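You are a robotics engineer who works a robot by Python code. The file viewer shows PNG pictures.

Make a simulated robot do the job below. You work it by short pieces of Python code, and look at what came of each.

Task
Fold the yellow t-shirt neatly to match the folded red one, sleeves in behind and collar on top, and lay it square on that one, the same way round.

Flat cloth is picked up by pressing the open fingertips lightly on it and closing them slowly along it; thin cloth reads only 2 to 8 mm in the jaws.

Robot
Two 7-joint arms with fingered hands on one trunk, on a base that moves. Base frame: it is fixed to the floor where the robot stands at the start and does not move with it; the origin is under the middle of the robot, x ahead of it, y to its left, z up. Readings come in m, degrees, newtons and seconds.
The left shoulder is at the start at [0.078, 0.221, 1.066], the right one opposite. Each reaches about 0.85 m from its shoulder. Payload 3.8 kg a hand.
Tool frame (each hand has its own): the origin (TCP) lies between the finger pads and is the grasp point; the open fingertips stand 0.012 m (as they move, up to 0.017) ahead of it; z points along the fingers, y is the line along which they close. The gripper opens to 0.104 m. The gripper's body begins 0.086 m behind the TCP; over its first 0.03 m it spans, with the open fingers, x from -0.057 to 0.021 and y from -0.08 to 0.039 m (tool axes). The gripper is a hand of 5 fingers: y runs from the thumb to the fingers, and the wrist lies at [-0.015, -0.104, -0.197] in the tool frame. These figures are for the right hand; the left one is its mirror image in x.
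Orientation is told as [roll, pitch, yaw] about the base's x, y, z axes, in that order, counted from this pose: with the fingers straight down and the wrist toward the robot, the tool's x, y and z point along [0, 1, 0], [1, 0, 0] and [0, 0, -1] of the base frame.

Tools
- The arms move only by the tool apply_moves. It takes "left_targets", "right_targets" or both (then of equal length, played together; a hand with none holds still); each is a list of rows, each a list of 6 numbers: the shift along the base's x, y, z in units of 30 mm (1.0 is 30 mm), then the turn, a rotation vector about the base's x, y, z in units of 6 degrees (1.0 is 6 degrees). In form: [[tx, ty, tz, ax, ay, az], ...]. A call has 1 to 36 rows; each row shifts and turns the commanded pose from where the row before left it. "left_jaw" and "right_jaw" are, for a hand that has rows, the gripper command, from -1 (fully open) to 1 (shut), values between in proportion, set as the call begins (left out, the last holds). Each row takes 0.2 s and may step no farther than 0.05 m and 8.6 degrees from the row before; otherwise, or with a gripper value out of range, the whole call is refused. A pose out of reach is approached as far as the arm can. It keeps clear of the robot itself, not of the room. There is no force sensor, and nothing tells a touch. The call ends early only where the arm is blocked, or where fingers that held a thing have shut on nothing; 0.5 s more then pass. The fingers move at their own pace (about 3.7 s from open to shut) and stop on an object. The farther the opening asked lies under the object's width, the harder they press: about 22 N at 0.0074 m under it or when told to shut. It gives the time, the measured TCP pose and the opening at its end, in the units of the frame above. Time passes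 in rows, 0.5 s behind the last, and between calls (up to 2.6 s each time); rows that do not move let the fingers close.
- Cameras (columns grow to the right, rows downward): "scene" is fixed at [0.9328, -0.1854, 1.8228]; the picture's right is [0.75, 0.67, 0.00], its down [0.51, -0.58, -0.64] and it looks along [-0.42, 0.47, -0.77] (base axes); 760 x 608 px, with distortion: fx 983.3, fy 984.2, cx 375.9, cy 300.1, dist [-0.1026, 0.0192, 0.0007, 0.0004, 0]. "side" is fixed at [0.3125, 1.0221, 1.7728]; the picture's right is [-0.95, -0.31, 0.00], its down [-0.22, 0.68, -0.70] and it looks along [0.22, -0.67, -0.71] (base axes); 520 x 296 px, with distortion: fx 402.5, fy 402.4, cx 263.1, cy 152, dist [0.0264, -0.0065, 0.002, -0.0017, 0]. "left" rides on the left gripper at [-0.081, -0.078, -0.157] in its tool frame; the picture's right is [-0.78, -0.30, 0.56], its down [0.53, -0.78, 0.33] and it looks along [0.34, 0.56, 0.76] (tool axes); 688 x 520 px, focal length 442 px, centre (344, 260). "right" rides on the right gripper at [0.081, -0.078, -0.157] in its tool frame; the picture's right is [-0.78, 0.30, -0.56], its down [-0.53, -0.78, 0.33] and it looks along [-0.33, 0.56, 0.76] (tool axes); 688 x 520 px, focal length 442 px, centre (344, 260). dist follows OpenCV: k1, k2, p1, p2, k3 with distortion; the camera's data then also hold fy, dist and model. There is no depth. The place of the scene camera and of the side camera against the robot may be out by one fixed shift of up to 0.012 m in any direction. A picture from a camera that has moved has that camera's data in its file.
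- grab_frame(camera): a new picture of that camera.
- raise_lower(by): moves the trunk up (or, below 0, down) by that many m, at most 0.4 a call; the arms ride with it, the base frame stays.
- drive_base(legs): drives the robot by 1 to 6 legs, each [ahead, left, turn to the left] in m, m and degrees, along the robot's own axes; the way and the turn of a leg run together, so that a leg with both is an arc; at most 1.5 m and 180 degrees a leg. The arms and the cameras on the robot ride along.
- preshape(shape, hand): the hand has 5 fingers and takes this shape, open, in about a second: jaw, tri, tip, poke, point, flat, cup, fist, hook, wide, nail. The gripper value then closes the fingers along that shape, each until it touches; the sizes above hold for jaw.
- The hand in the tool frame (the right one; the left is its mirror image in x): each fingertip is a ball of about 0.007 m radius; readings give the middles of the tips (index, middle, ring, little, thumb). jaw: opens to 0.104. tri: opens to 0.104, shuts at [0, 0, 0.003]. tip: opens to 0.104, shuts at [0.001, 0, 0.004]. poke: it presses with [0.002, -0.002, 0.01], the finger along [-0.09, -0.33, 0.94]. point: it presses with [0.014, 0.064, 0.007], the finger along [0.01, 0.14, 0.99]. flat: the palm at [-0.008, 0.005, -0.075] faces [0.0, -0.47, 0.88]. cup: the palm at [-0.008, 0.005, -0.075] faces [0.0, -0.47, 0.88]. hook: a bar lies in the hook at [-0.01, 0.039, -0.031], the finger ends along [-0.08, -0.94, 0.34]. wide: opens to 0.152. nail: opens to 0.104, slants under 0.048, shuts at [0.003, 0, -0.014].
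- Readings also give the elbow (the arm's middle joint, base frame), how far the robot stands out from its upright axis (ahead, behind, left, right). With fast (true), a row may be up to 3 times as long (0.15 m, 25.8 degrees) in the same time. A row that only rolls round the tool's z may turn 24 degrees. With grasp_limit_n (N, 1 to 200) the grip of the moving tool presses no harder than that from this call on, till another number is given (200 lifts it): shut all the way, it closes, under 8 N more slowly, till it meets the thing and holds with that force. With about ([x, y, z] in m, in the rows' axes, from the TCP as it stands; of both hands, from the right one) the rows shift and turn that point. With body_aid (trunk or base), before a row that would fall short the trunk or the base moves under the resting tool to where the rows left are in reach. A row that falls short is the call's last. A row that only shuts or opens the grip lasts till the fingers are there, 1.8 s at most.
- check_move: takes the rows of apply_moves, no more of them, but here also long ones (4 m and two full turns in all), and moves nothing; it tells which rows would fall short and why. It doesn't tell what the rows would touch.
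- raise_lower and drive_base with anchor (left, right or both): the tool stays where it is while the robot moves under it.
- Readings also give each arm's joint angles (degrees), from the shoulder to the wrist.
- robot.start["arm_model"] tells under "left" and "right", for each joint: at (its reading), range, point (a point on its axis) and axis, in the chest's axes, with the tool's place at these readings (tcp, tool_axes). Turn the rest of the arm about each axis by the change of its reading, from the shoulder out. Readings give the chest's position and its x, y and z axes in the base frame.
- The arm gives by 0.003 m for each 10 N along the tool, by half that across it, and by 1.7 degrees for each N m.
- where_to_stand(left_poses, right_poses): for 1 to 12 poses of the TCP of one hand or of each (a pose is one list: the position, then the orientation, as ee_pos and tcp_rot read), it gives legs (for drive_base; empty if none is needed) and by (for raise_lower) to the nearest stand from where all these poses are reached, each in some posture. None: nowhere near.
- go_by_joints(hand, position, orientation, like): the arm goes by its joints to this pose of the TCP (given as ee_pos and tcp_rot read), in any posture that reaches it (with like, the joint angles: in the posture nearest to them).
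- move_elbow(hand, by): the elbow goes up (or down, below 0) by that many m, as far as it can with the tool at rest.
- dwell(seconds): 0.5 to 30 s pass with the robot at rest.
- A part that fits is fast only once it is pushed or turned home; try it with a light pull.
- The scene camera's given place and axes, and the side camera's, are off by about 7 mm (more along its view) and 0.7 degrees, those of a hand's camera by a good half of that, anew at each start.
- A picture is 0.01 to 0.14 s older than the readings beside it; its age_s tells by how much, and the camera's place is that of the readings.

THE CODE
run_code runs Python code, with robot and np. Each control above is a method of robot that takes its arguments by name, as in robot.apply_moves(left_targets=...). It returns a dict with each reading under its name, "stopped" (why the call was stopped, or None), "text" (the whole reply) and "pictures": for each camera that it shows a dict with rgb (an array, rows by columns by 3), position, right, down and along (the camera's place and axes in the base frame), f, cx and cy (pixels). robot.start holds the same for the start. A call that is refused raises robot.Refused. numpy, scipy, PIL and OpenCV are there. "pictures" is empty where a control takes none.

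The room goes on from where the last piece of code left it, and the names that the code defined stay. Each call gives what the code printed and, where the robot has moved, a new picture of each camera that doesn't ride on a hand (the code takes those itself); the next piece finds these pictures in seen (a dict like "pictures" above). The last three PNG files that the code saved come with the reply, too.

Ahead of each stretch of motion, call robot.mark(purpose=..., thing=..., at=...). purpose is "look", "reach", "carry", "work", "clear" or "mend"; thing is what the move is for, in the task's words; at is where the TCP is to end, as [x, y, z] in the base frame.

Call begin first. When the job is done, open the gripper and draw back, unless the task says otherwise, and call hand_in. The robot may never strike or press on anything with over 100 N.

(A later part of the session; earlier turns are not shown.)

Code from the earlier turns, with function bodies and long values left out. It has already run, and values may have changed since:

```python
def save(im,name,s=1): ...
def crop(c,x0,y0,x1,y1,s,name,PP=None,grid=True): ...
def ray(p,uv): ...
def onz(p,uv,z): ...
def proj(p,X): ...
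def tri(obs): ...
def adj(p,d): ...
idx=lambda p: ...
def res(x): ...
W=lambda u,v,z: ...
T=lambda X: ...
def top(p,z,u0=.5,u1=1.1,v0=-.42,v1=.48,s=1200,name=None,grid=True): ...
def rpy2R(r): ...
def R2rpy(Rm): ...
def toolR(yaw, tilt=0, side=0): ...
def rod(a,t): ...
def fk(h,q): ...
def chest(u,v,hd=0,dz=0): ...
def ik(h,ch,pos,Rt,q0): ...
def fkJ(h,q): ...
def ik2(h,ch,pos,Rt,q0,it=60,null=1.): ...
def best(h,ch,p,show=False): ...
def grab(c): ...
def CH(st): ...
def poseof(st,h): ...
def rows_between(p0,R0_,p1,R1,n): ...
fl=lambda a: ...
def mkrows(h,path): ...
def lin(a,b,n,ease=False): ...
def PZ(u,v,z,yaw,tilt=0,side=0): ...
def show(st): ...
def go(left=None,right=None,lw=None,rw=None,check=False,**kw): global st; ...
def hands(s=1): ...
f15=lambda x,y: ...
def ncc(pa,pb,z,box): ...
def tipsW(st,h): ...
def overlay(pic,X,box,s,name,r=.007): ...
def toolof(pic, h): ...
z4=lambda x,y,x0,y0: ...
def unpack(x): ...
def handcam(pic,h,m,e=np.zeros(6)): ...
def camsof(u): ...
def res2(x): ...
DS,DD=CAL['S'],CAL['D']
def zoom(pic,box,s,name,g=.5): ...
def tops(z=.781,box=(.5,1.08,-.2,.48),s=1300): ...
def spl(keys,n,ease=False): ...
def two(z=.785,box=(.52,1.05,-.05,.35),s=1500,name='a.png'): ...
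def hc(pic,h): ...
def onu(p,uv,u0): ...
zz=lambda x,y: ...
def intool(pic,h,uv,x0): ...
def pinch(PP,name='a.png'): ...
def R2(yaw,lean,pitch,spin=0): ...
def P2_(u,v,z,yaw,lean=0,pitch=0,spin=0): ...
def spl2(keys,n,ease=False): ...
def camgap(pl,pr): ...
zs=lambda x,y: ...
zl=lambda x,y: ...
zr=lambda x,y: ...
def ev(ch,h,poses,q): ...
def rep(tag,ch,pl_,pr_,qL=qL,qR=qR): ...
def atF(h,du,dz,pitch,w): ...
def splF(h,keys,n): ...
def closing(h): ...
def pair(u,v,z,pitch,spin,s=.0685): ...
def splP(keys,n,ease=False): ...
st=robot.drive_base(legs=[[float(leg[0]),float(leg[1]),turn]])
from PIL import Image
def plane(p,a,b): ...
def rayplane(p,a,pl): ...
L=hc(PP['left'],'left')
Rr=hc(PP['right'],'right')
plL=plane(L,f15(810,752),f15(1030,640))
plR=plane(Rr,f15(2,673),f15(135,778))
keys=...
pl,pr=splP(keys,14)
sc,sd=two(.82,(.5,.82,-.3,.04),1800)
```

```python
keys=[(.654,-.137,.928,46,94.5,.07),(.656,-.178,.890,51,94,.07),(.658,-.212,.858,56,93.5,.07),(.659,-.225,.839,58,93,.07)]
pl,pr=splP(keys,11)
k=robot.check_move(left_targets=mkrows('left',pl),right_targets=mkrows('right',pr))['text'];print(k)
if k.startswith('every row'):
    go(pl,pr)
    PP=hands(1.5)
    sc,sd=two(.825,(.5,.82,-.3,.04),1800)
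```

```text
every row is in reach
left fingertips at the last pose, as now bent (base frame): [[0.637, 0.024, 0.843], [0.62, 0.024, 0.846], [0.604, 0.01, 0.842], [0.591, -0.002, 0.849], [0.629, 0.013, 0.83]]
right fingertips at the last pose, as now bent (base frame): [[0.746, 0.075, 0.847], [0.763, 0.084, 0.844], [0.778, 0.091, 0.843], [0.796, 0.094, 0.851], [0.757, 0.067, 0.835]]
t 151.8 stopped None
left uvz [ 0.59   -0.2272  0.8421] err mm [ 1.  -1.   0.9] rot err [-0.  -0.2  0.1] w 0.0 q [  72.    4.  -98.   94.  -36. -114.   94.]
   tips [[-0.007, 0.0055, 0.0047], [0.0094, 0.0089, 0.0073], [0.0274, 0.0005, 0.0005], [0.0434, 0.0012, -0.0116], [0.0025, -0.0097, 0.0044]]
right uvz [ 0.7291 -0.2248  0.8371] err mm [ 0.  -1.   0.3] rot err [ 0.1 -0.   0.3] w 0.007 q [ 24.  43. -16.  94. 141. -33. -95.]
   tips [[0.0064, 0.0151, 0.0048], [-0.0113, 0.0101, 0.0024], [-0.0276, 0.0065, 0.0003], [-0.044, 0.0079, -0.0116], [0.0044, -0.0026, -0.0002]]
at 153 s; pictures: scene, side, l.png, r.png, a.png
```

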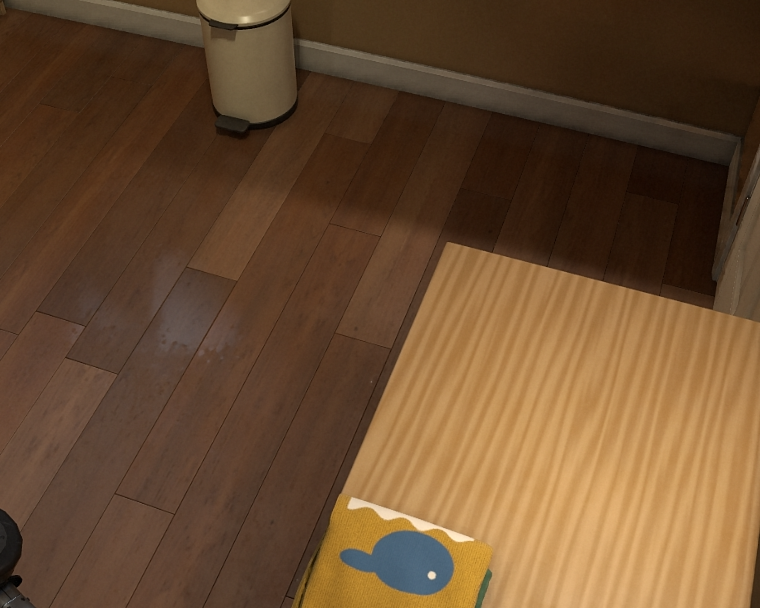

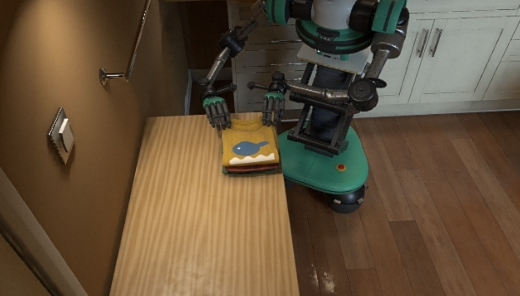

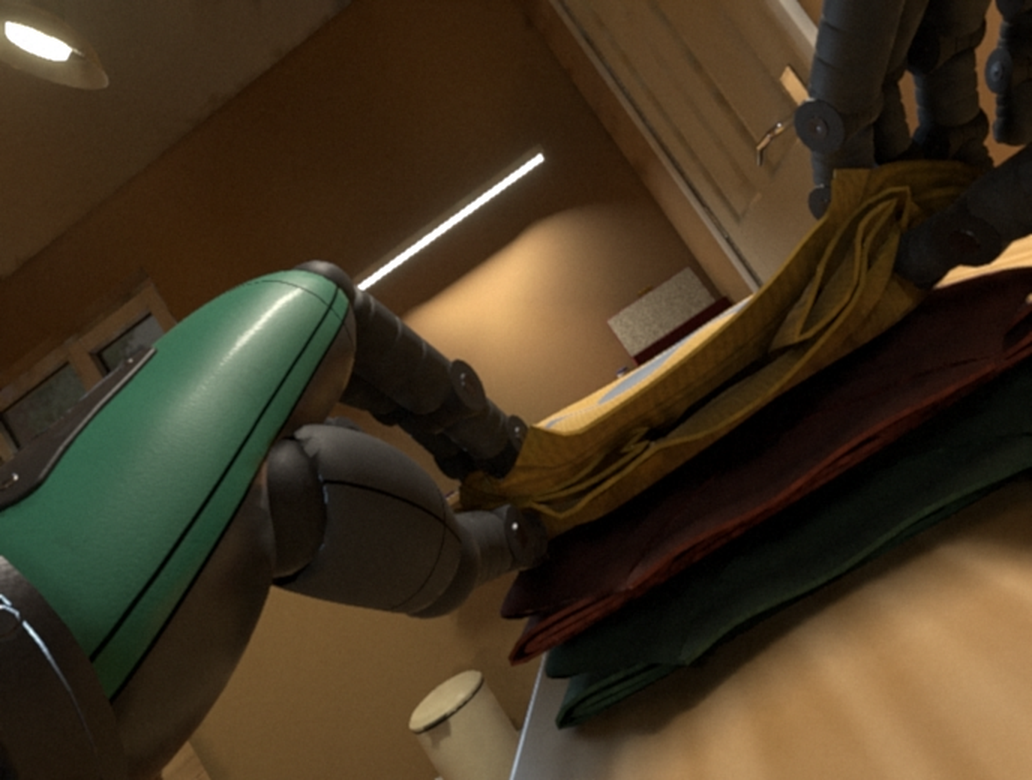

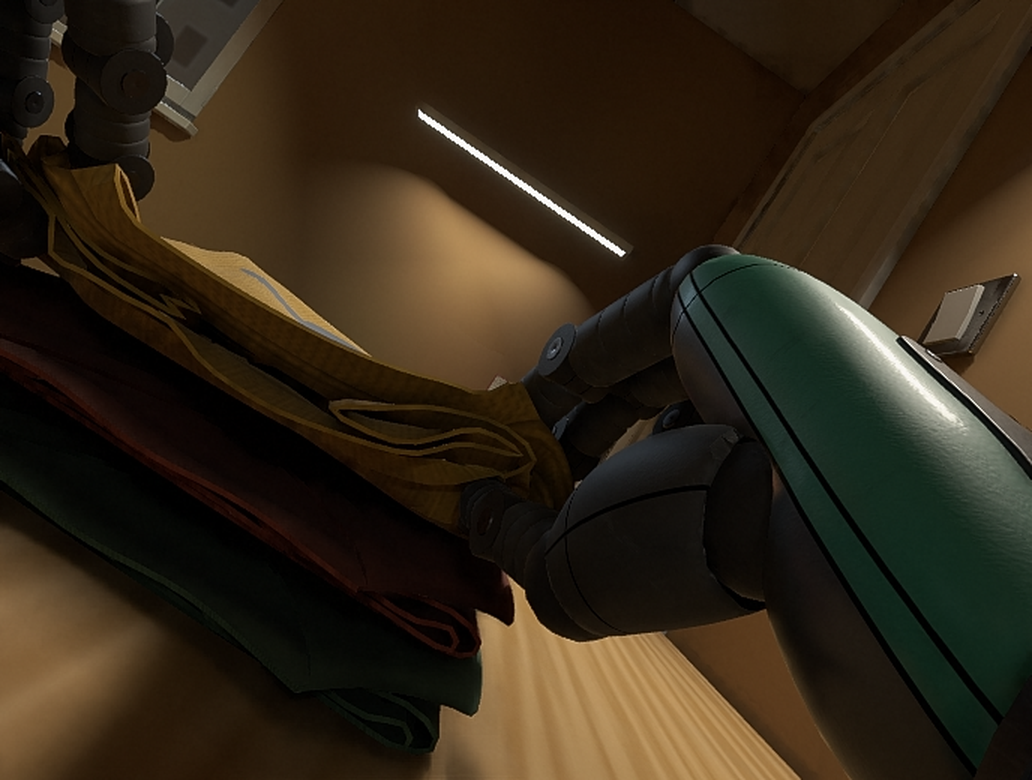

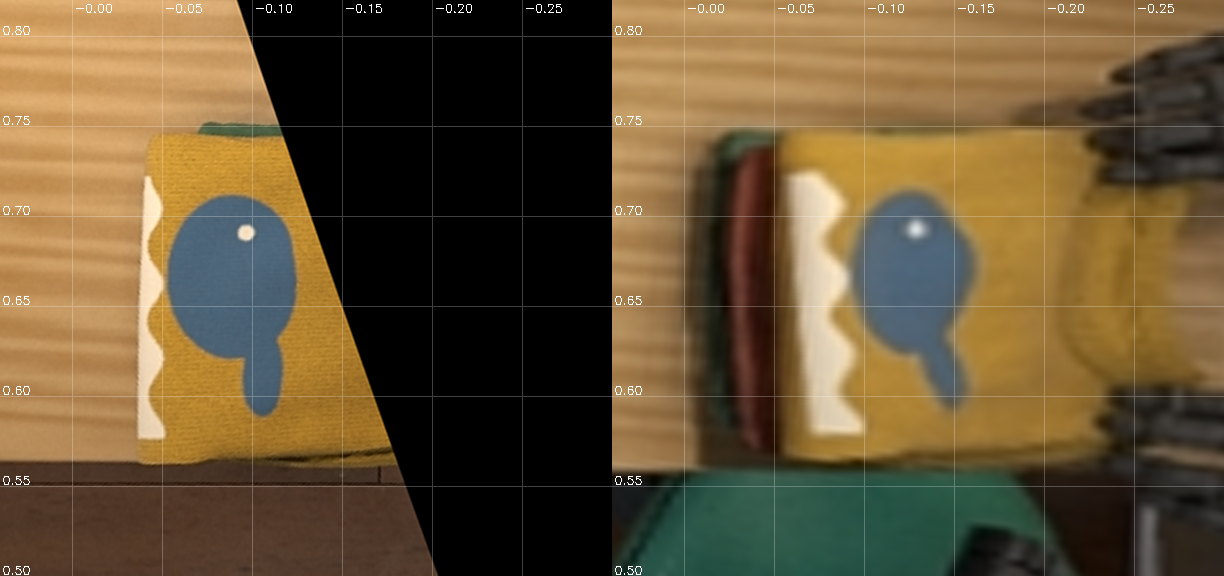

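```python
L=hc(PP['left'],'left');Rr=hc(PP['right'],'right')
print('Ltip',[T(x) if i==0 else x for i,x in enumerate(tri([(L,f15(530,428)),(Rr,f15(118,166))]))])
print('Rtip',[T(x) if i==0 else x for i,x in enumerate(tri([(L,f15(835,170)),(Rr,f15(502,385))]))])
print('cuff',[T(x) if i==0 else x for i,x in enumerate(tri([(L,f15(770,347)),(Rr,f15(331,405))]))])
zoom(PP['left'],(280,80,688,500),3,'l.png',.45)
zoom(PP['right'],(0,80,408,520),3,'r.png',.45)
zoom(sd,(200,100,300,190),9,'z.png',.7)
```

```text
Ltip [array([ 0.61207066, -0.26110471,  0.8576    ]), [0.0001, 0.0001]]
Rtip [array([ 0.71010639, -0.24131496,  0.8678    ]), [0.0021, 0.0021]]
cuff [array([ 0.67496886, -0.23076537,  0.8386    ]), [0.0018, 0.0018]]
at 153 s; pictures: l.png, r.png, z.png
```

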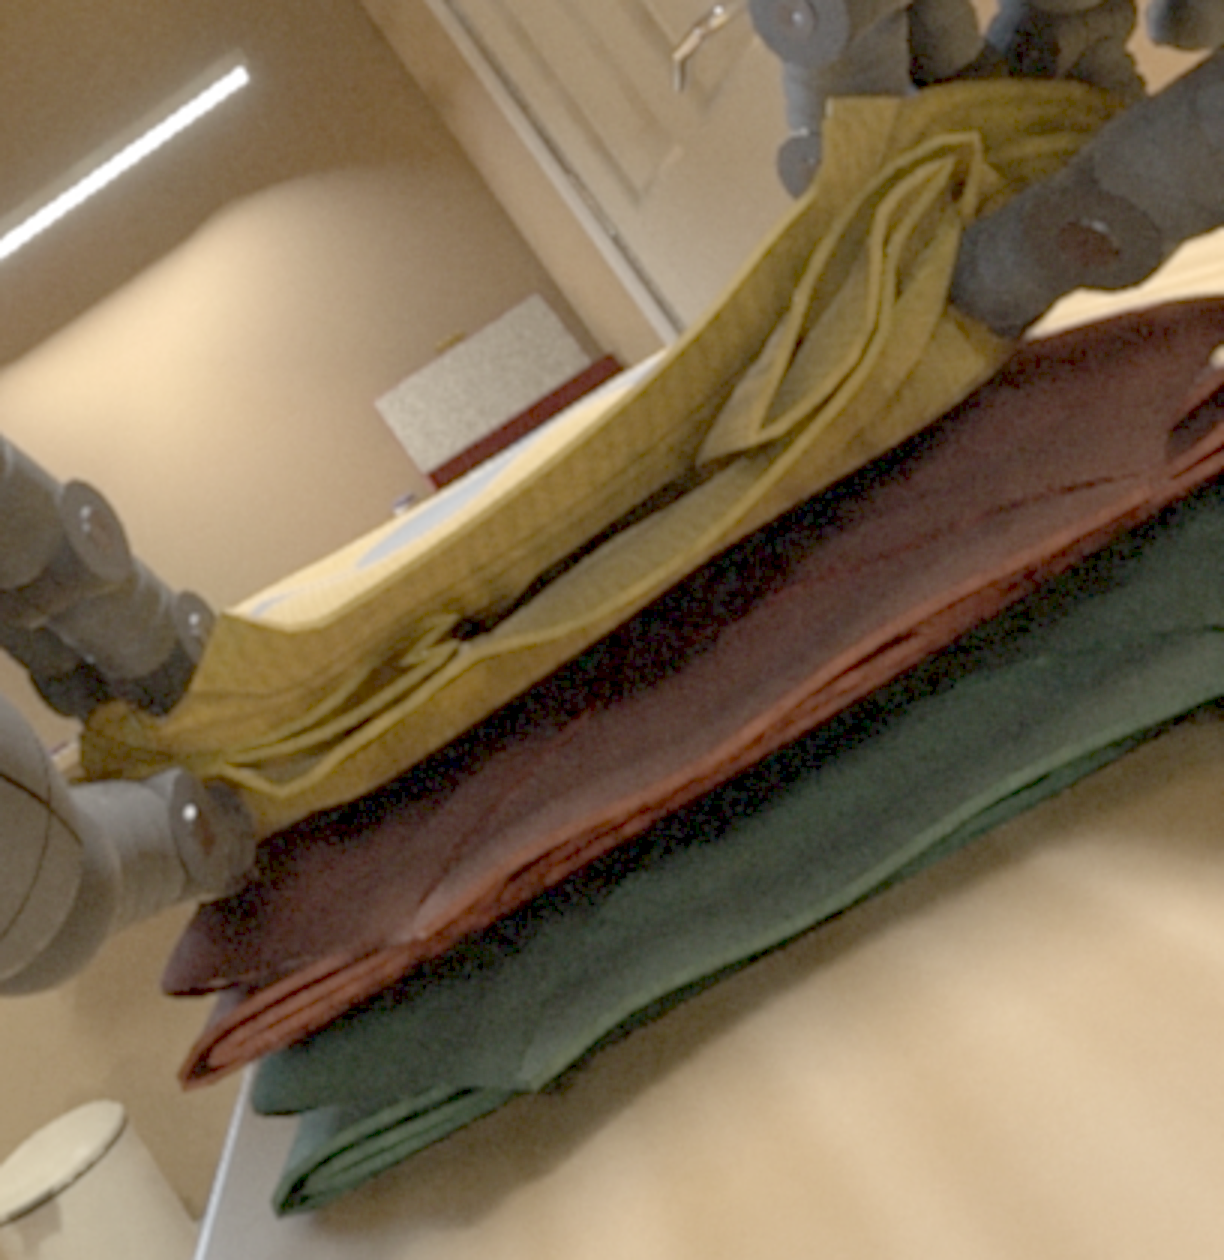

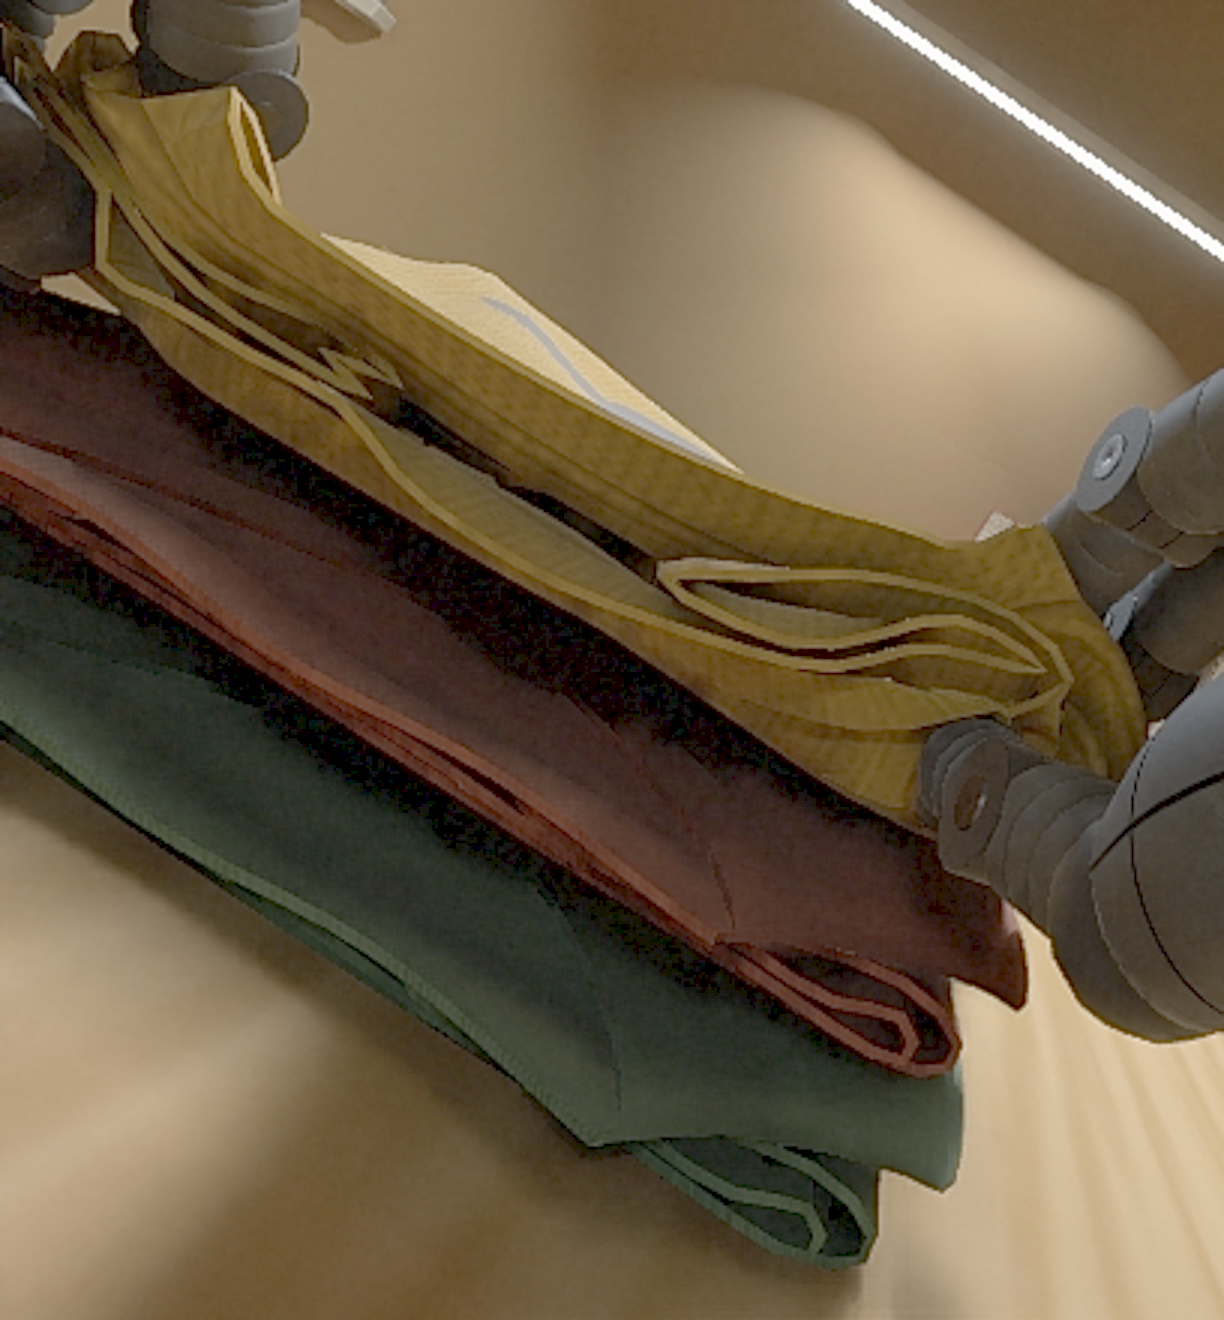

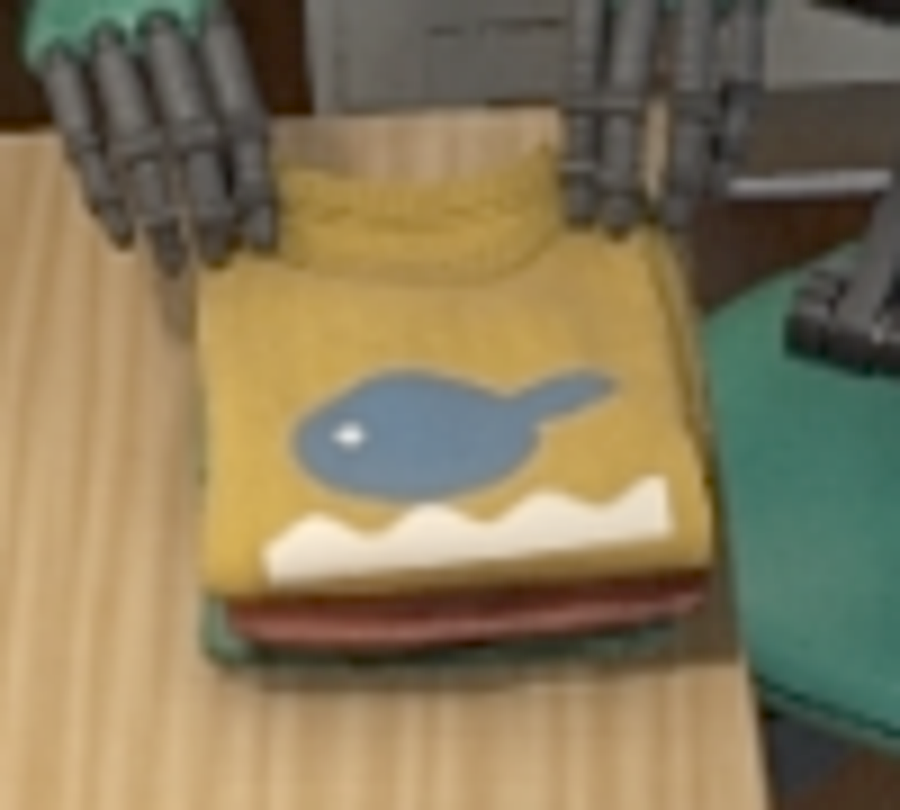

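```python
keysA=[(.659,-.225,.839,58,93,.07),(.659,-.224,.843,58,93,.07),(.659,-.229,.847,58,93,.071),(.659,-.255,.849,58,93,.075),(.659,-.288,.856,57,93,.08)]
plA,prA=splP(keysA,11)
keysB=[(.659,-.288,.856,57,93,.08),(.659,-.315,.895,50,92,.087),(.659,-.335,.955,36,91,.095),(.659,-.345,1.01,22,90,.10)]
plB,prB=splP(keysB,10)
k=robot.check_move(left_targets=mkrows('left',plA+plB),right_targets=mkrows('right',prA+prB))['text'];print(k)
```

```text
left hand would fall short: row 19, 20, 21 (row 19: the arm would meet the robot's body; short by 0.014 m and 3.0 degrees; another posture of the arm reaches the last pose; with body_aid the robot looks for a place from which the rows are in reach)
left fingertips at the last pose, as now bent (base frame): [[0.654, -0.095, 1.012], [0.638, -0.094, 1.009], [0.621, -0.109, 1.009], [0.606, -0.116, 1.018], [0.649, -0.111, 1.005]]
right fingertips at the last pose, as now bent (base frame): [[0.82, -0.023, 1.011], [0.838, -0.017, 1.008], [0.854, -0.012, 1.007], [0.87, -0.005, 1.017], [0.832, -0.036, 1.008]]
at 155 s; pictures: scene, side
```

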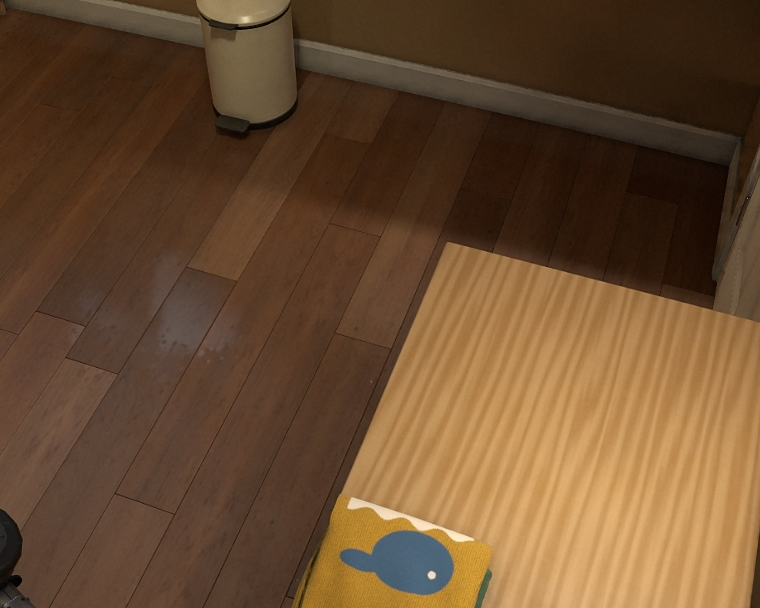

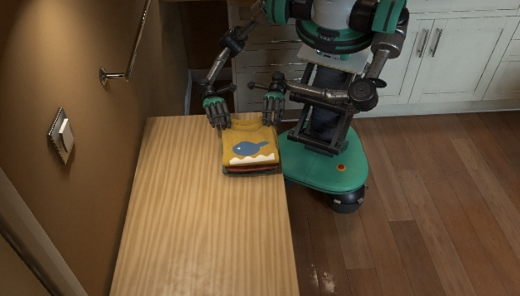

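```python
robot.mark(purpose="clear",thing="folded yellow t-shirt",at=[float(x) for x in W(.659,-.288,.856)])
go(plA,prA,lw=.036,rw=.036)
PP=hands(1.5)
sc,sd=two(.83,(.5,.82,-.3,.04),1800)
```

```text
t 158.2 stopped None
left uvz [ 0.5795 -0.291   0.8585] err mm [ 0.6 -1.3  0.3] rot err [ 0.2  0.1 -0. ] w 0.0376 q [  53.   -0.  -87.  100.  -59. -111.   77.]
   tips [[-0.0063, 0.0251, 0.0041], [0.0109, 0.0252, 0.0028], [0.0279, 0.0258, -0.0001], [0.0431, 0.0274, -0.0124], [0.0003, -0.0263, 0.0029]]
right uvz [ 0.7396 -0.2872  0.8536] err mm [ 0.6 -0.9 -0.2] rot err [-0.1  0.2 -0.3] w 0.0367 q [ 10.  47.  -2. 104. 140. -35. -90.]
   tips [[0.0061, 0.0252, 0.0038], [-0.0103, 0.0247, 0.0037], [-0.028, 0.026, 0.0005], [-0.0429, 0.0275, -0.0121], [-0.0006, -0.0263, 0.0033]]
at 158 s; pictures: scene, side, l.png, r.png, a.png
```

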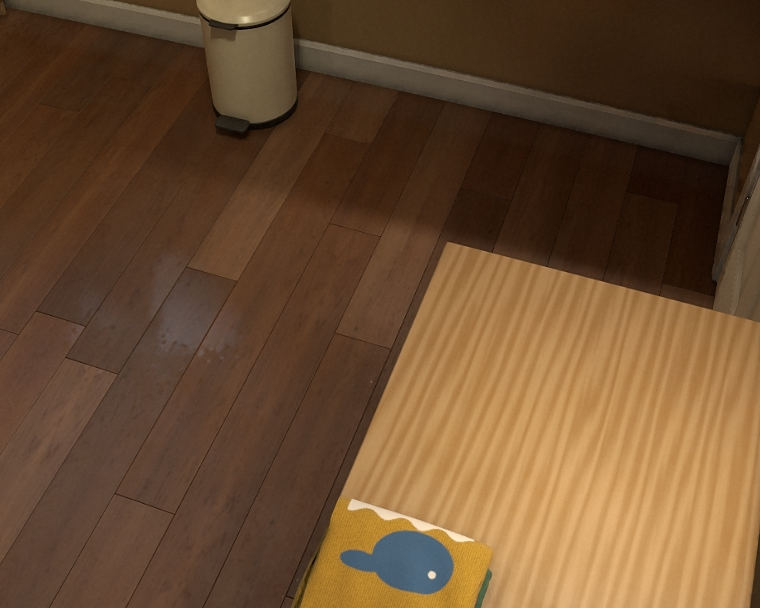

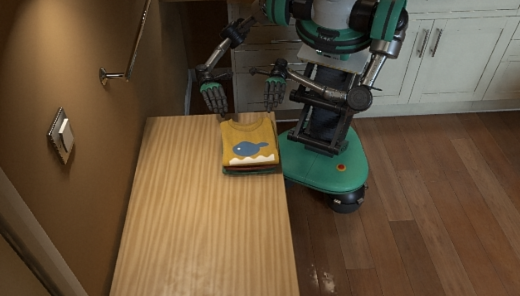

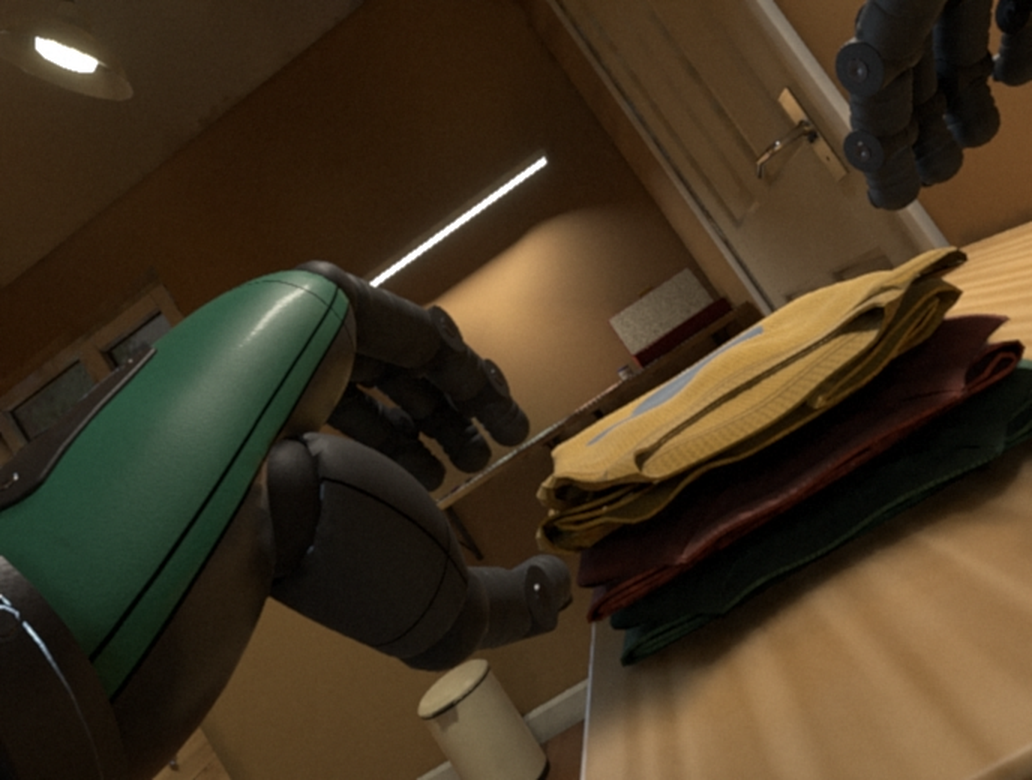

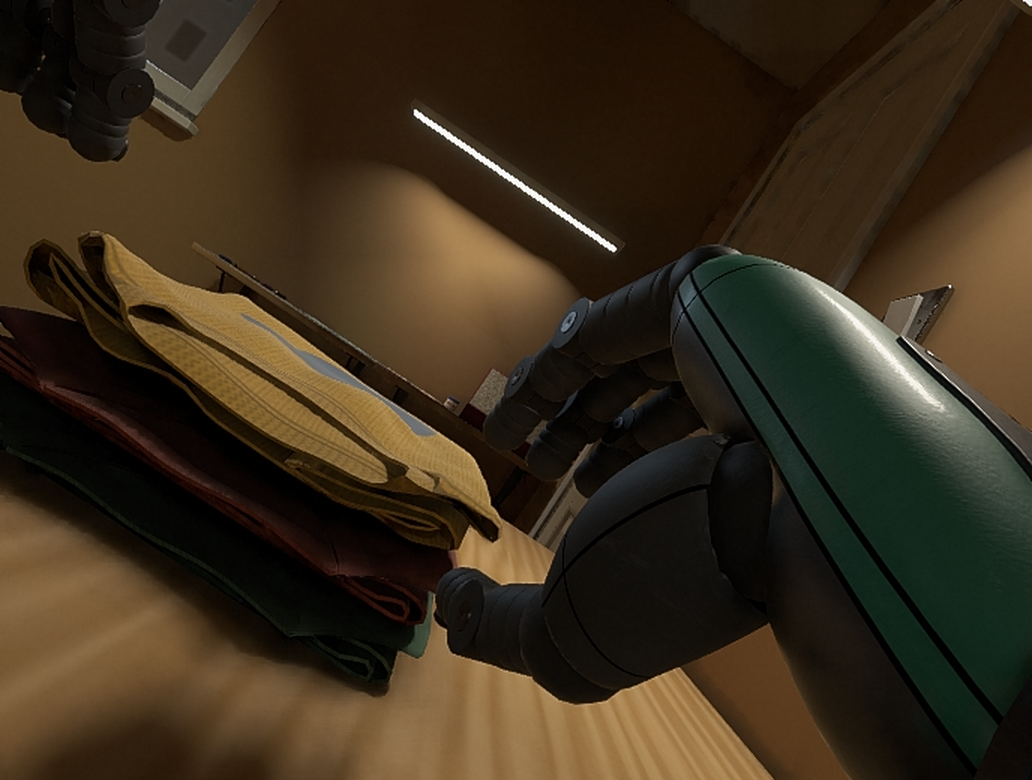

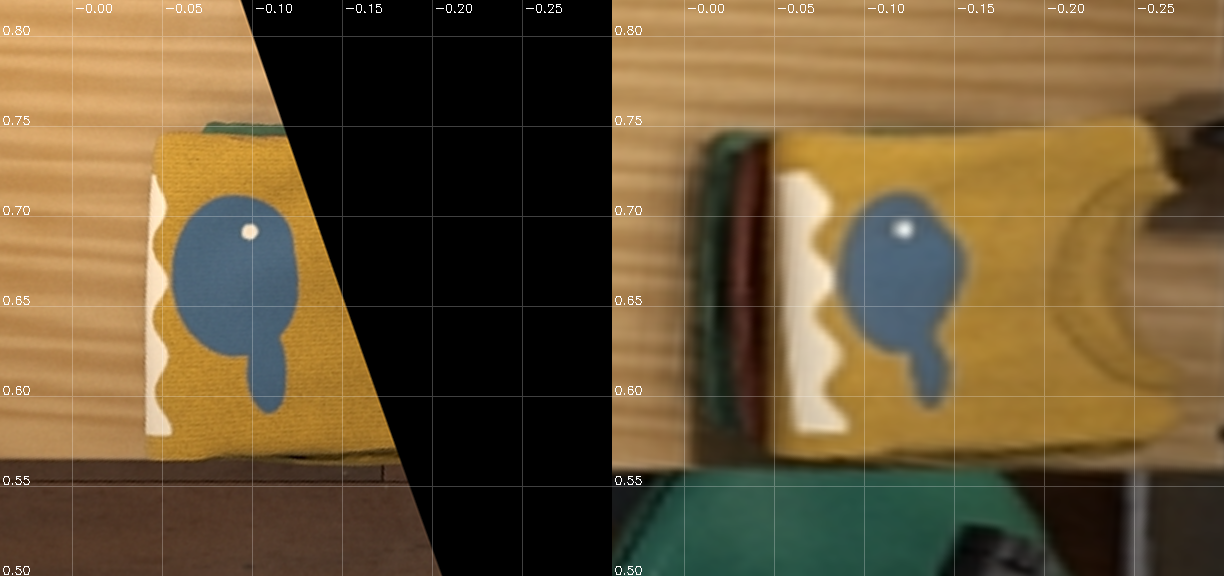

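```python
keysB=[(.659,-.288,.856,57,93,.08),(.661,-.298,.90,48,91,.086),(.664,-.293,.96,34,89,.093),(.667,-.28,1.015,20,87,.10)]
plB,prB=splP(keysB,11)
k=robot.check_move(left_targets=mkrows('left',plB),right_targets=mkrows('right',prB))['text'];print(k)
if k.startswith('every row'):
    robot.mark(purpose="clear",thing="folded yellow t-shirt",at=[float(x) for x in W(.667,-.28,1.015)])
    go(plB,prB,lw=.104,rw=.104)
    PP=hands(1.5)
    sc,sd=two(.835,(.5,.82,-.3,.04),1800)
```

```text
left hand would fall short: row 11 (row 11: the arm would meet the robot's body; short by 0.01 m and 2.0 degrees; another posture of the arm reaches the last pose; with body_aid the robot looks for a place from which the rows are in reach)
left fingertips at the last pose, as now bent (base frame): [[0.631, -0.01, 1.024], [0.614, -0.013, 1.023], [0.597, -0.015, 1.023], [0.581, -0.021, 1.032], [0.634, -0.058, 1.005]]
right fingertips at the last pose, as now bent (base frame): [[0.802, 0.045, 1.02], [0.816, 0.054, 1.017], [0.831, 0.062, 1.019], [0.847, 0.068, 1.028], [0.829, 0.006, 1.001]]
at 158 s; pictures: scene, side
```

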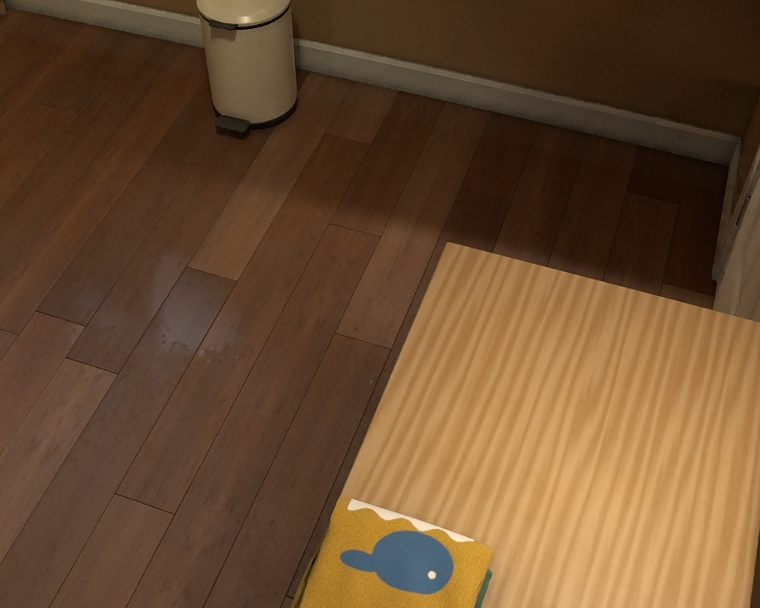

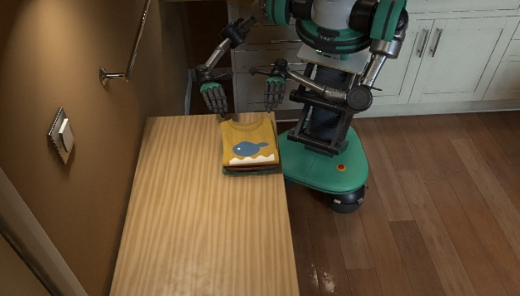

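```python
keysB=[(.659,-.288,.856,57,93,.08),(.661,-.296,.90,48,90,.086),(.664,-.285,.955,35,86,.093),(.667,-.265,1.005,24,82,.10)]
plB,prB=splP(keysB,11)
k=robot.check_move(left_targets=mkrows('left',plB),right_targets=mkrows('right',prB))['text'];print(k)
if k.startswith('every row'):
    robot.mark(purpose="clear",thing="folded yellow t-shirt",at=[float(x) for x in W(.667,-.265,1.005)])
    go(plB,prB,lw=.104,rw=.104)
    PP=hands(1.5)
    sc,sd=two(.835,(.5,.82,-.3,.04),1800)
```

```text
every row is in reach
left fingertips at the last pose, as now bent (base frame): [[0.625, 0.011, 1.016], [0.608, 0.01, 1.014], [0.59, 0.009, 1.015], [0.574, 0.004, 1.024], [0.623, -0.035, 0.994]]
right fingertips at the last pose, as now bent (base frame): [[0.8, 0.051, 1.011], [0.815, 0.059, 1.009], [0.831, 0.066, 1.011], [0.848, 0.07, 1.02], [0.824, 0.011, 0.99]]
t 160.9 stopped None
left uvz [ 0.568  -0.2491  1.0072] err mm [-0.3 -0.5  0. ] rot err [ 0.1 -0.2 -0. ] w 0.0962 q [  62.   -6.  -50.  118.  -20. -115.   52.]
   tips [[-0.006, 0.0539, 0.0037], [0.011, 0.0589, 0.004], [0.028, 0.0586, -0.0001], [0.0417, 0.0537, -0.0172], [-0.0002, -0.0586, 0.0001]]
right uvz [ 0.7653 -0.2823  1.0031] err mm [-0.3 -0.9  0.3] rot err [-0.1  0.2  0. ] w 0.1022 q [ 59.  72. -28. 111.  94. -49.  -0.]
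   tips [[0.0057, 0.0593, 0.0036], [-0.0108, 0.0587, 0.0045], [-0.0281, 0.0594, 0.001], [-0.0411, 0.0534, -0.0168], [-0.001, -0.0584, 0.0017]]
at 162 s; pictures: scene, side, l.png, r.png, a.png
```

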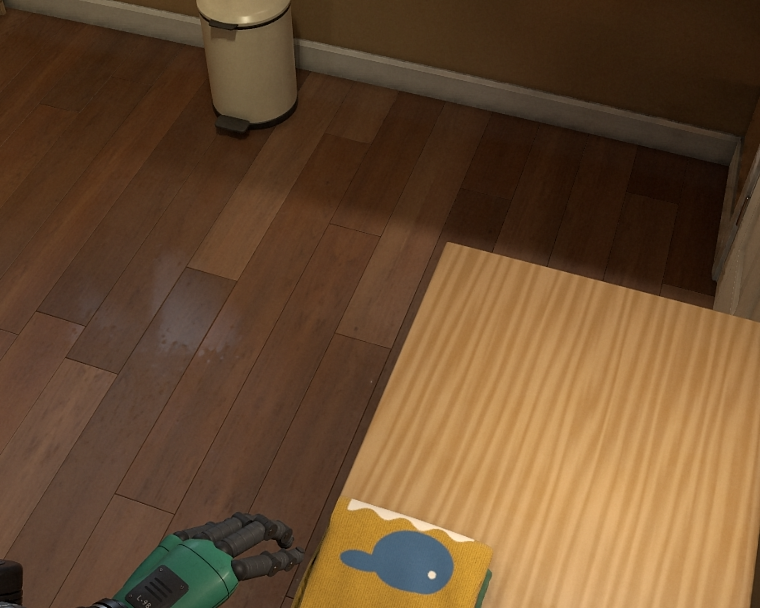

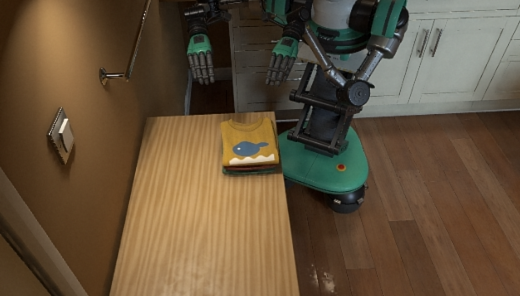

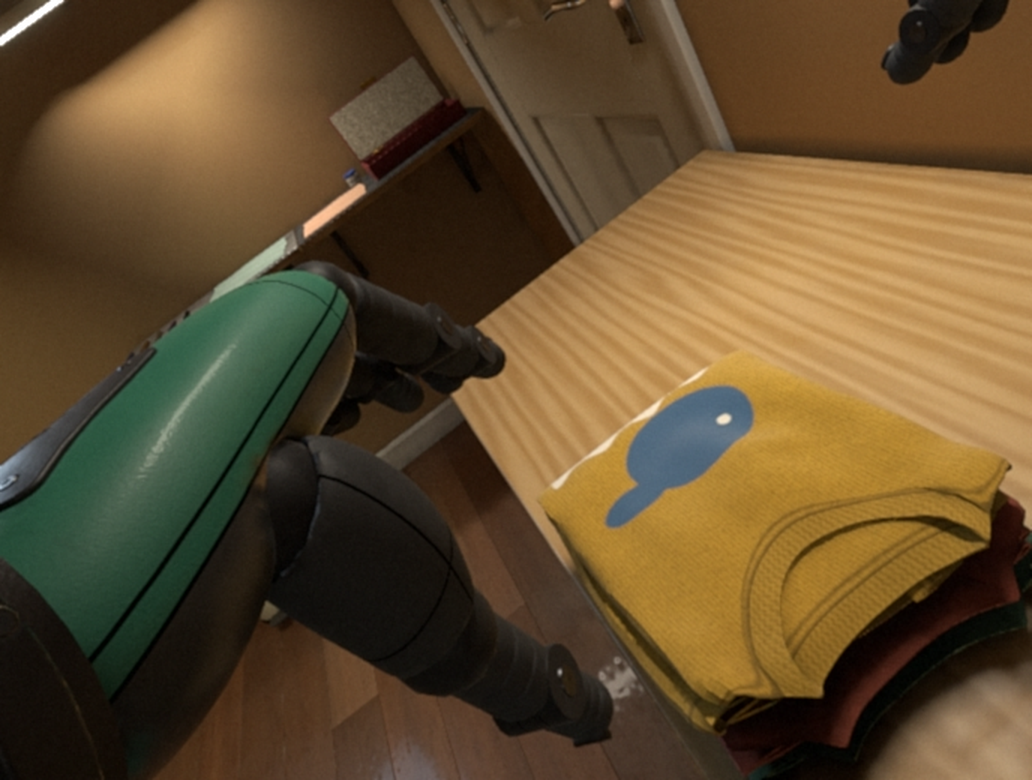

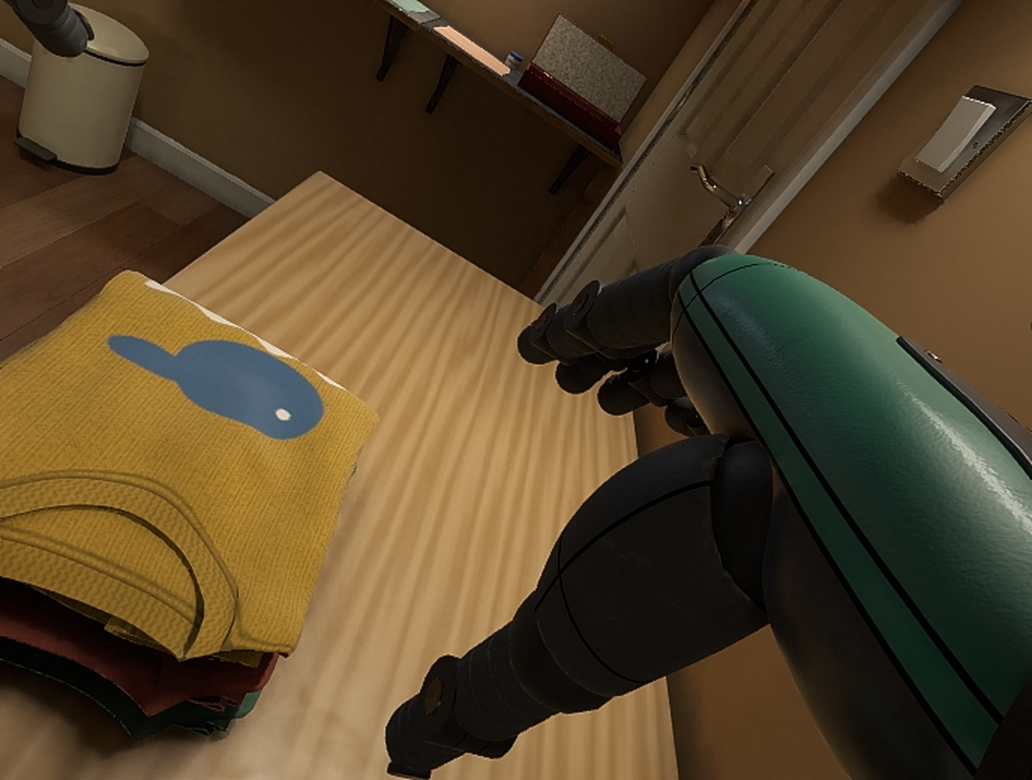

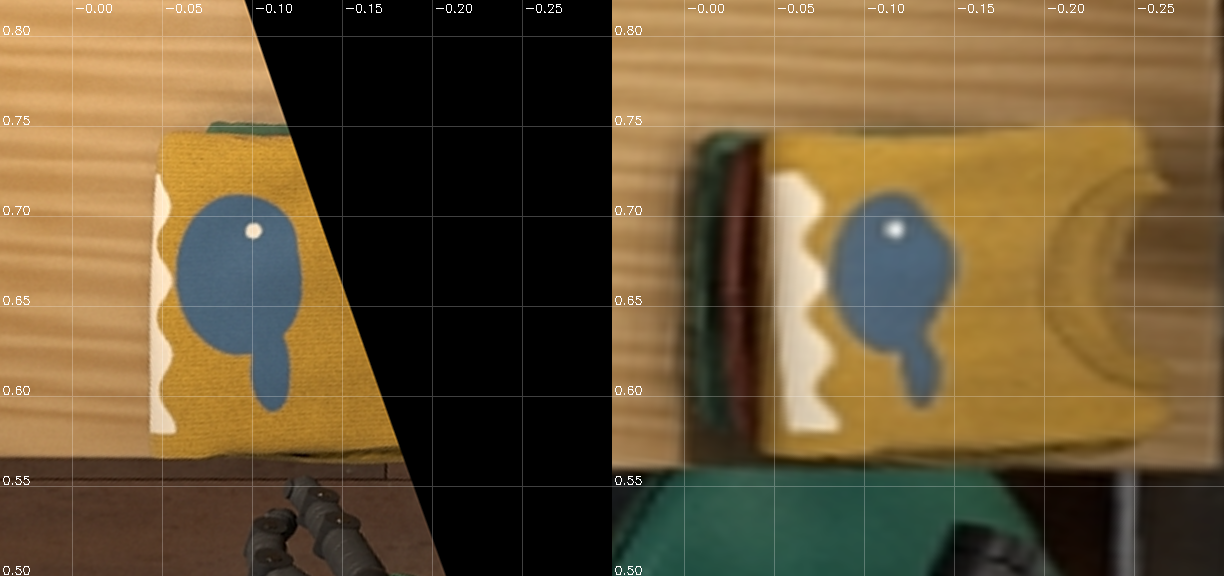

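```python
L=hc(PP['left'],'left');Rr=hc(PP['right'],'right')
def t3(n,o):
    X,e=tri(o);print(n,T(X).round(3),e)
t3('eye',[(L,f15(724,419)),(Rr,f15(283,415)),(sc,(431.5,575))])
t3('tail',[(L,f15(609,524)),(Rr,f15(108,340)),(sc,(340,555))])
t3('right tip',[(L,f15(989,543)),(Rr,f15(181,660))])
t3('right shoulder',[(L,f15(1011,465)),(Rr,f15(288,656))])
t3('fold far',[(L,f15(742,352)),(Rr,f15(379,415)),(sc,(492,547))])
t3('fold near',[(L,f15(539,499)),(Rr,f15(128,271)),(sc,(339,496))])
t3('red right tip',[(L,f15(1018,603)),(Rr,f15(150,716))])
print('left tip',T(onz(L,f15(822,696),.83)).round(3),'left shoulder',T(onz(L,f15(727,697),.838)).round(3),'red left tip',T(onz(L,f15(846,746),.809)).round(3))
Image.fromarray(np.hstack([top(L,.835,.52,.8,-.31,.0,1900),top(Rr,.835,.52,.8,-.31,.0,1900)])).save('a.png')
zoom(PP['left'],(340,220,688,520),3,'l.png',.6)
zoom(sd,(200,100,300,190),9,'z.png',.7)
```

```text
eye [ 0.689 -0.104  0.846] [0.0031, 0.0023, 0.0041]
tail [ 0.593 -0.119  0.852] [0.002, 0.0034, 0.0029]
right tip [ 0.709 -0.26   0.844] [0.0034, 0.0034]
right shoulder [ 0.748 -0.237  0.841] [0.0034, 0.0034]
fold far [ 0.742 -0.048  0.835] [0.0013, 0.002, 0.0032]
fold near [ 0.566 -0.053  0.848] [0.0008, 0.004, 0.0033]
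red right tip [ 0.709 -0.266  0.807] [0.0027, 0.0027]
left tip [ 0.617 -0.254  0.83 ] left shoulder [ 0.585 -0.233  0.838] red left tip [ 0.612 -0.265  0.809]
at 162 s; pictures: a.png, l.png, z.png
```

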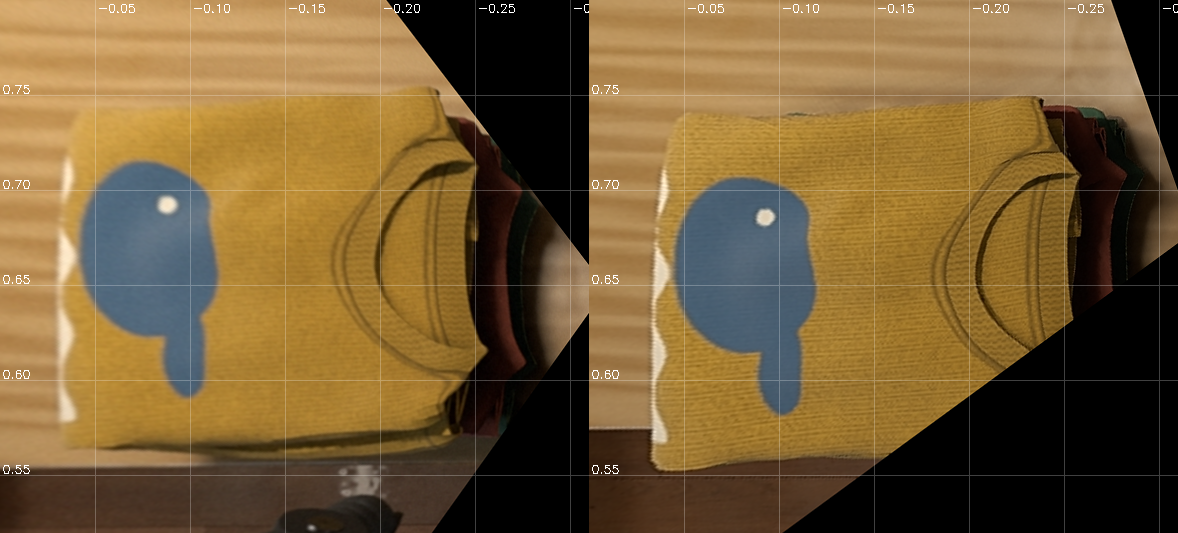

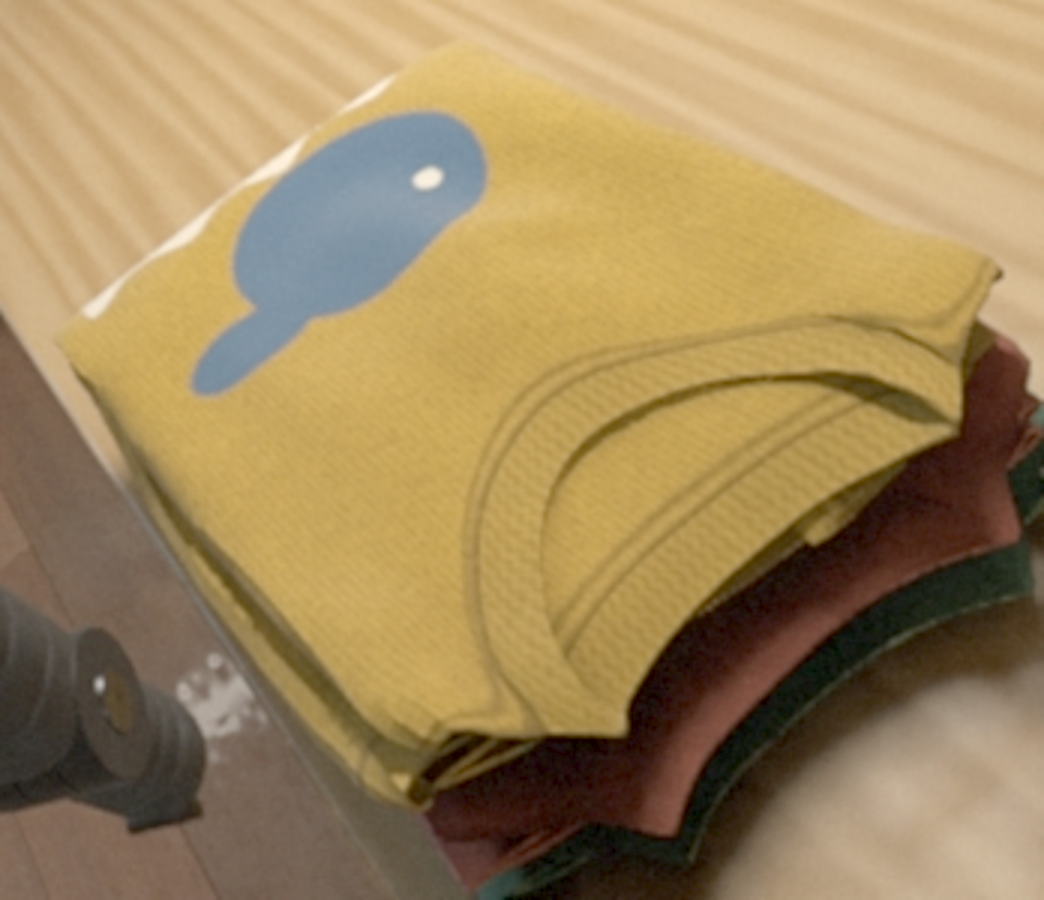

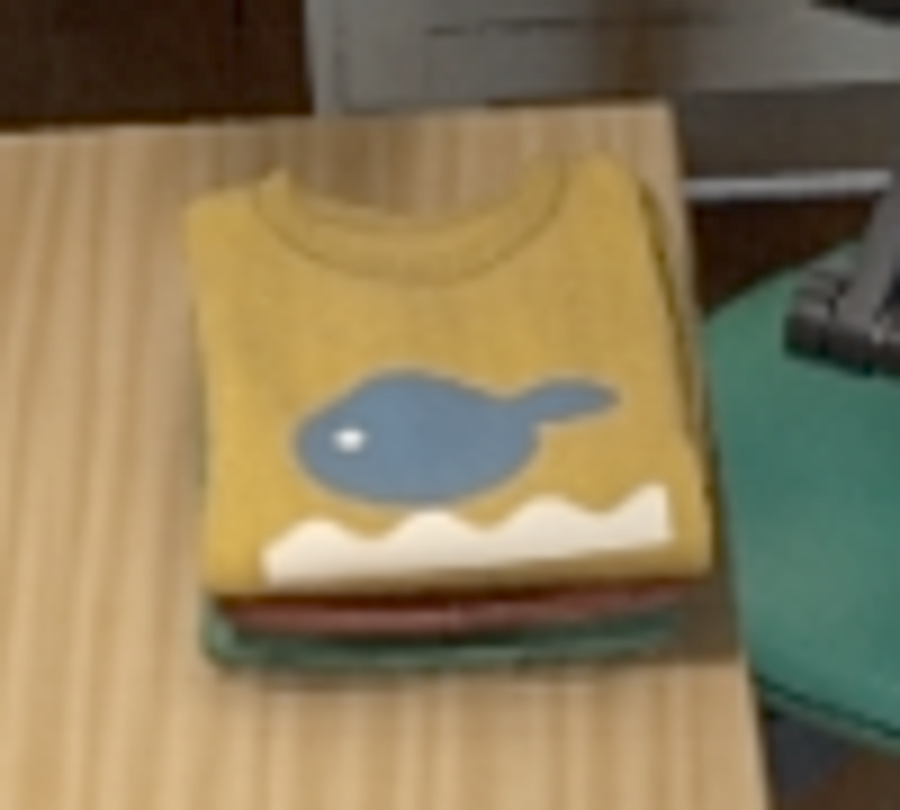

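```python
s0=adj(robot.start['pictures']['side'],DD);sd=adj(grab('side'),DD)
Image.fromarray(np.hstack([top(s0,.80,.52,.8,-.33,.03,1700),top(sd,.80,.52,.8,-.33,.03,1700)])).save('a.png')
c0=adj(robot.start['pictures']['scene'],DS);sc=adj(grab('scene'),DS)
Image.fromarray(np.hstack([c0['rgb'],sc['rgb']])).save('b.png')
Image.fromarray(np.vstack([s0['rgb'],sd['rgb']])).resize((1040,1184),Image.LANCZOS).save('d.png')
for h in ('left','right'): print(h,[T(x).round(3).tolist() for x in tipsW(st,h)])
```

```text
left [[0.588, -0.203, 1.028], [0.574, -0.193, 1.028], [0.557, -0.189, 1.029], [0.539, -0.195, 1.04], [0.553, -0.3, 0.982]]
right [[0.759, -0.228, 1.026], [0.775, -0.227, 1.023], [0.792, -0.226, 1.024], [0.808, -0.238, 1.035], [0.767, -0.334, 0.976]]
at 164 s; pictures: a.png, b.png, d.png
```

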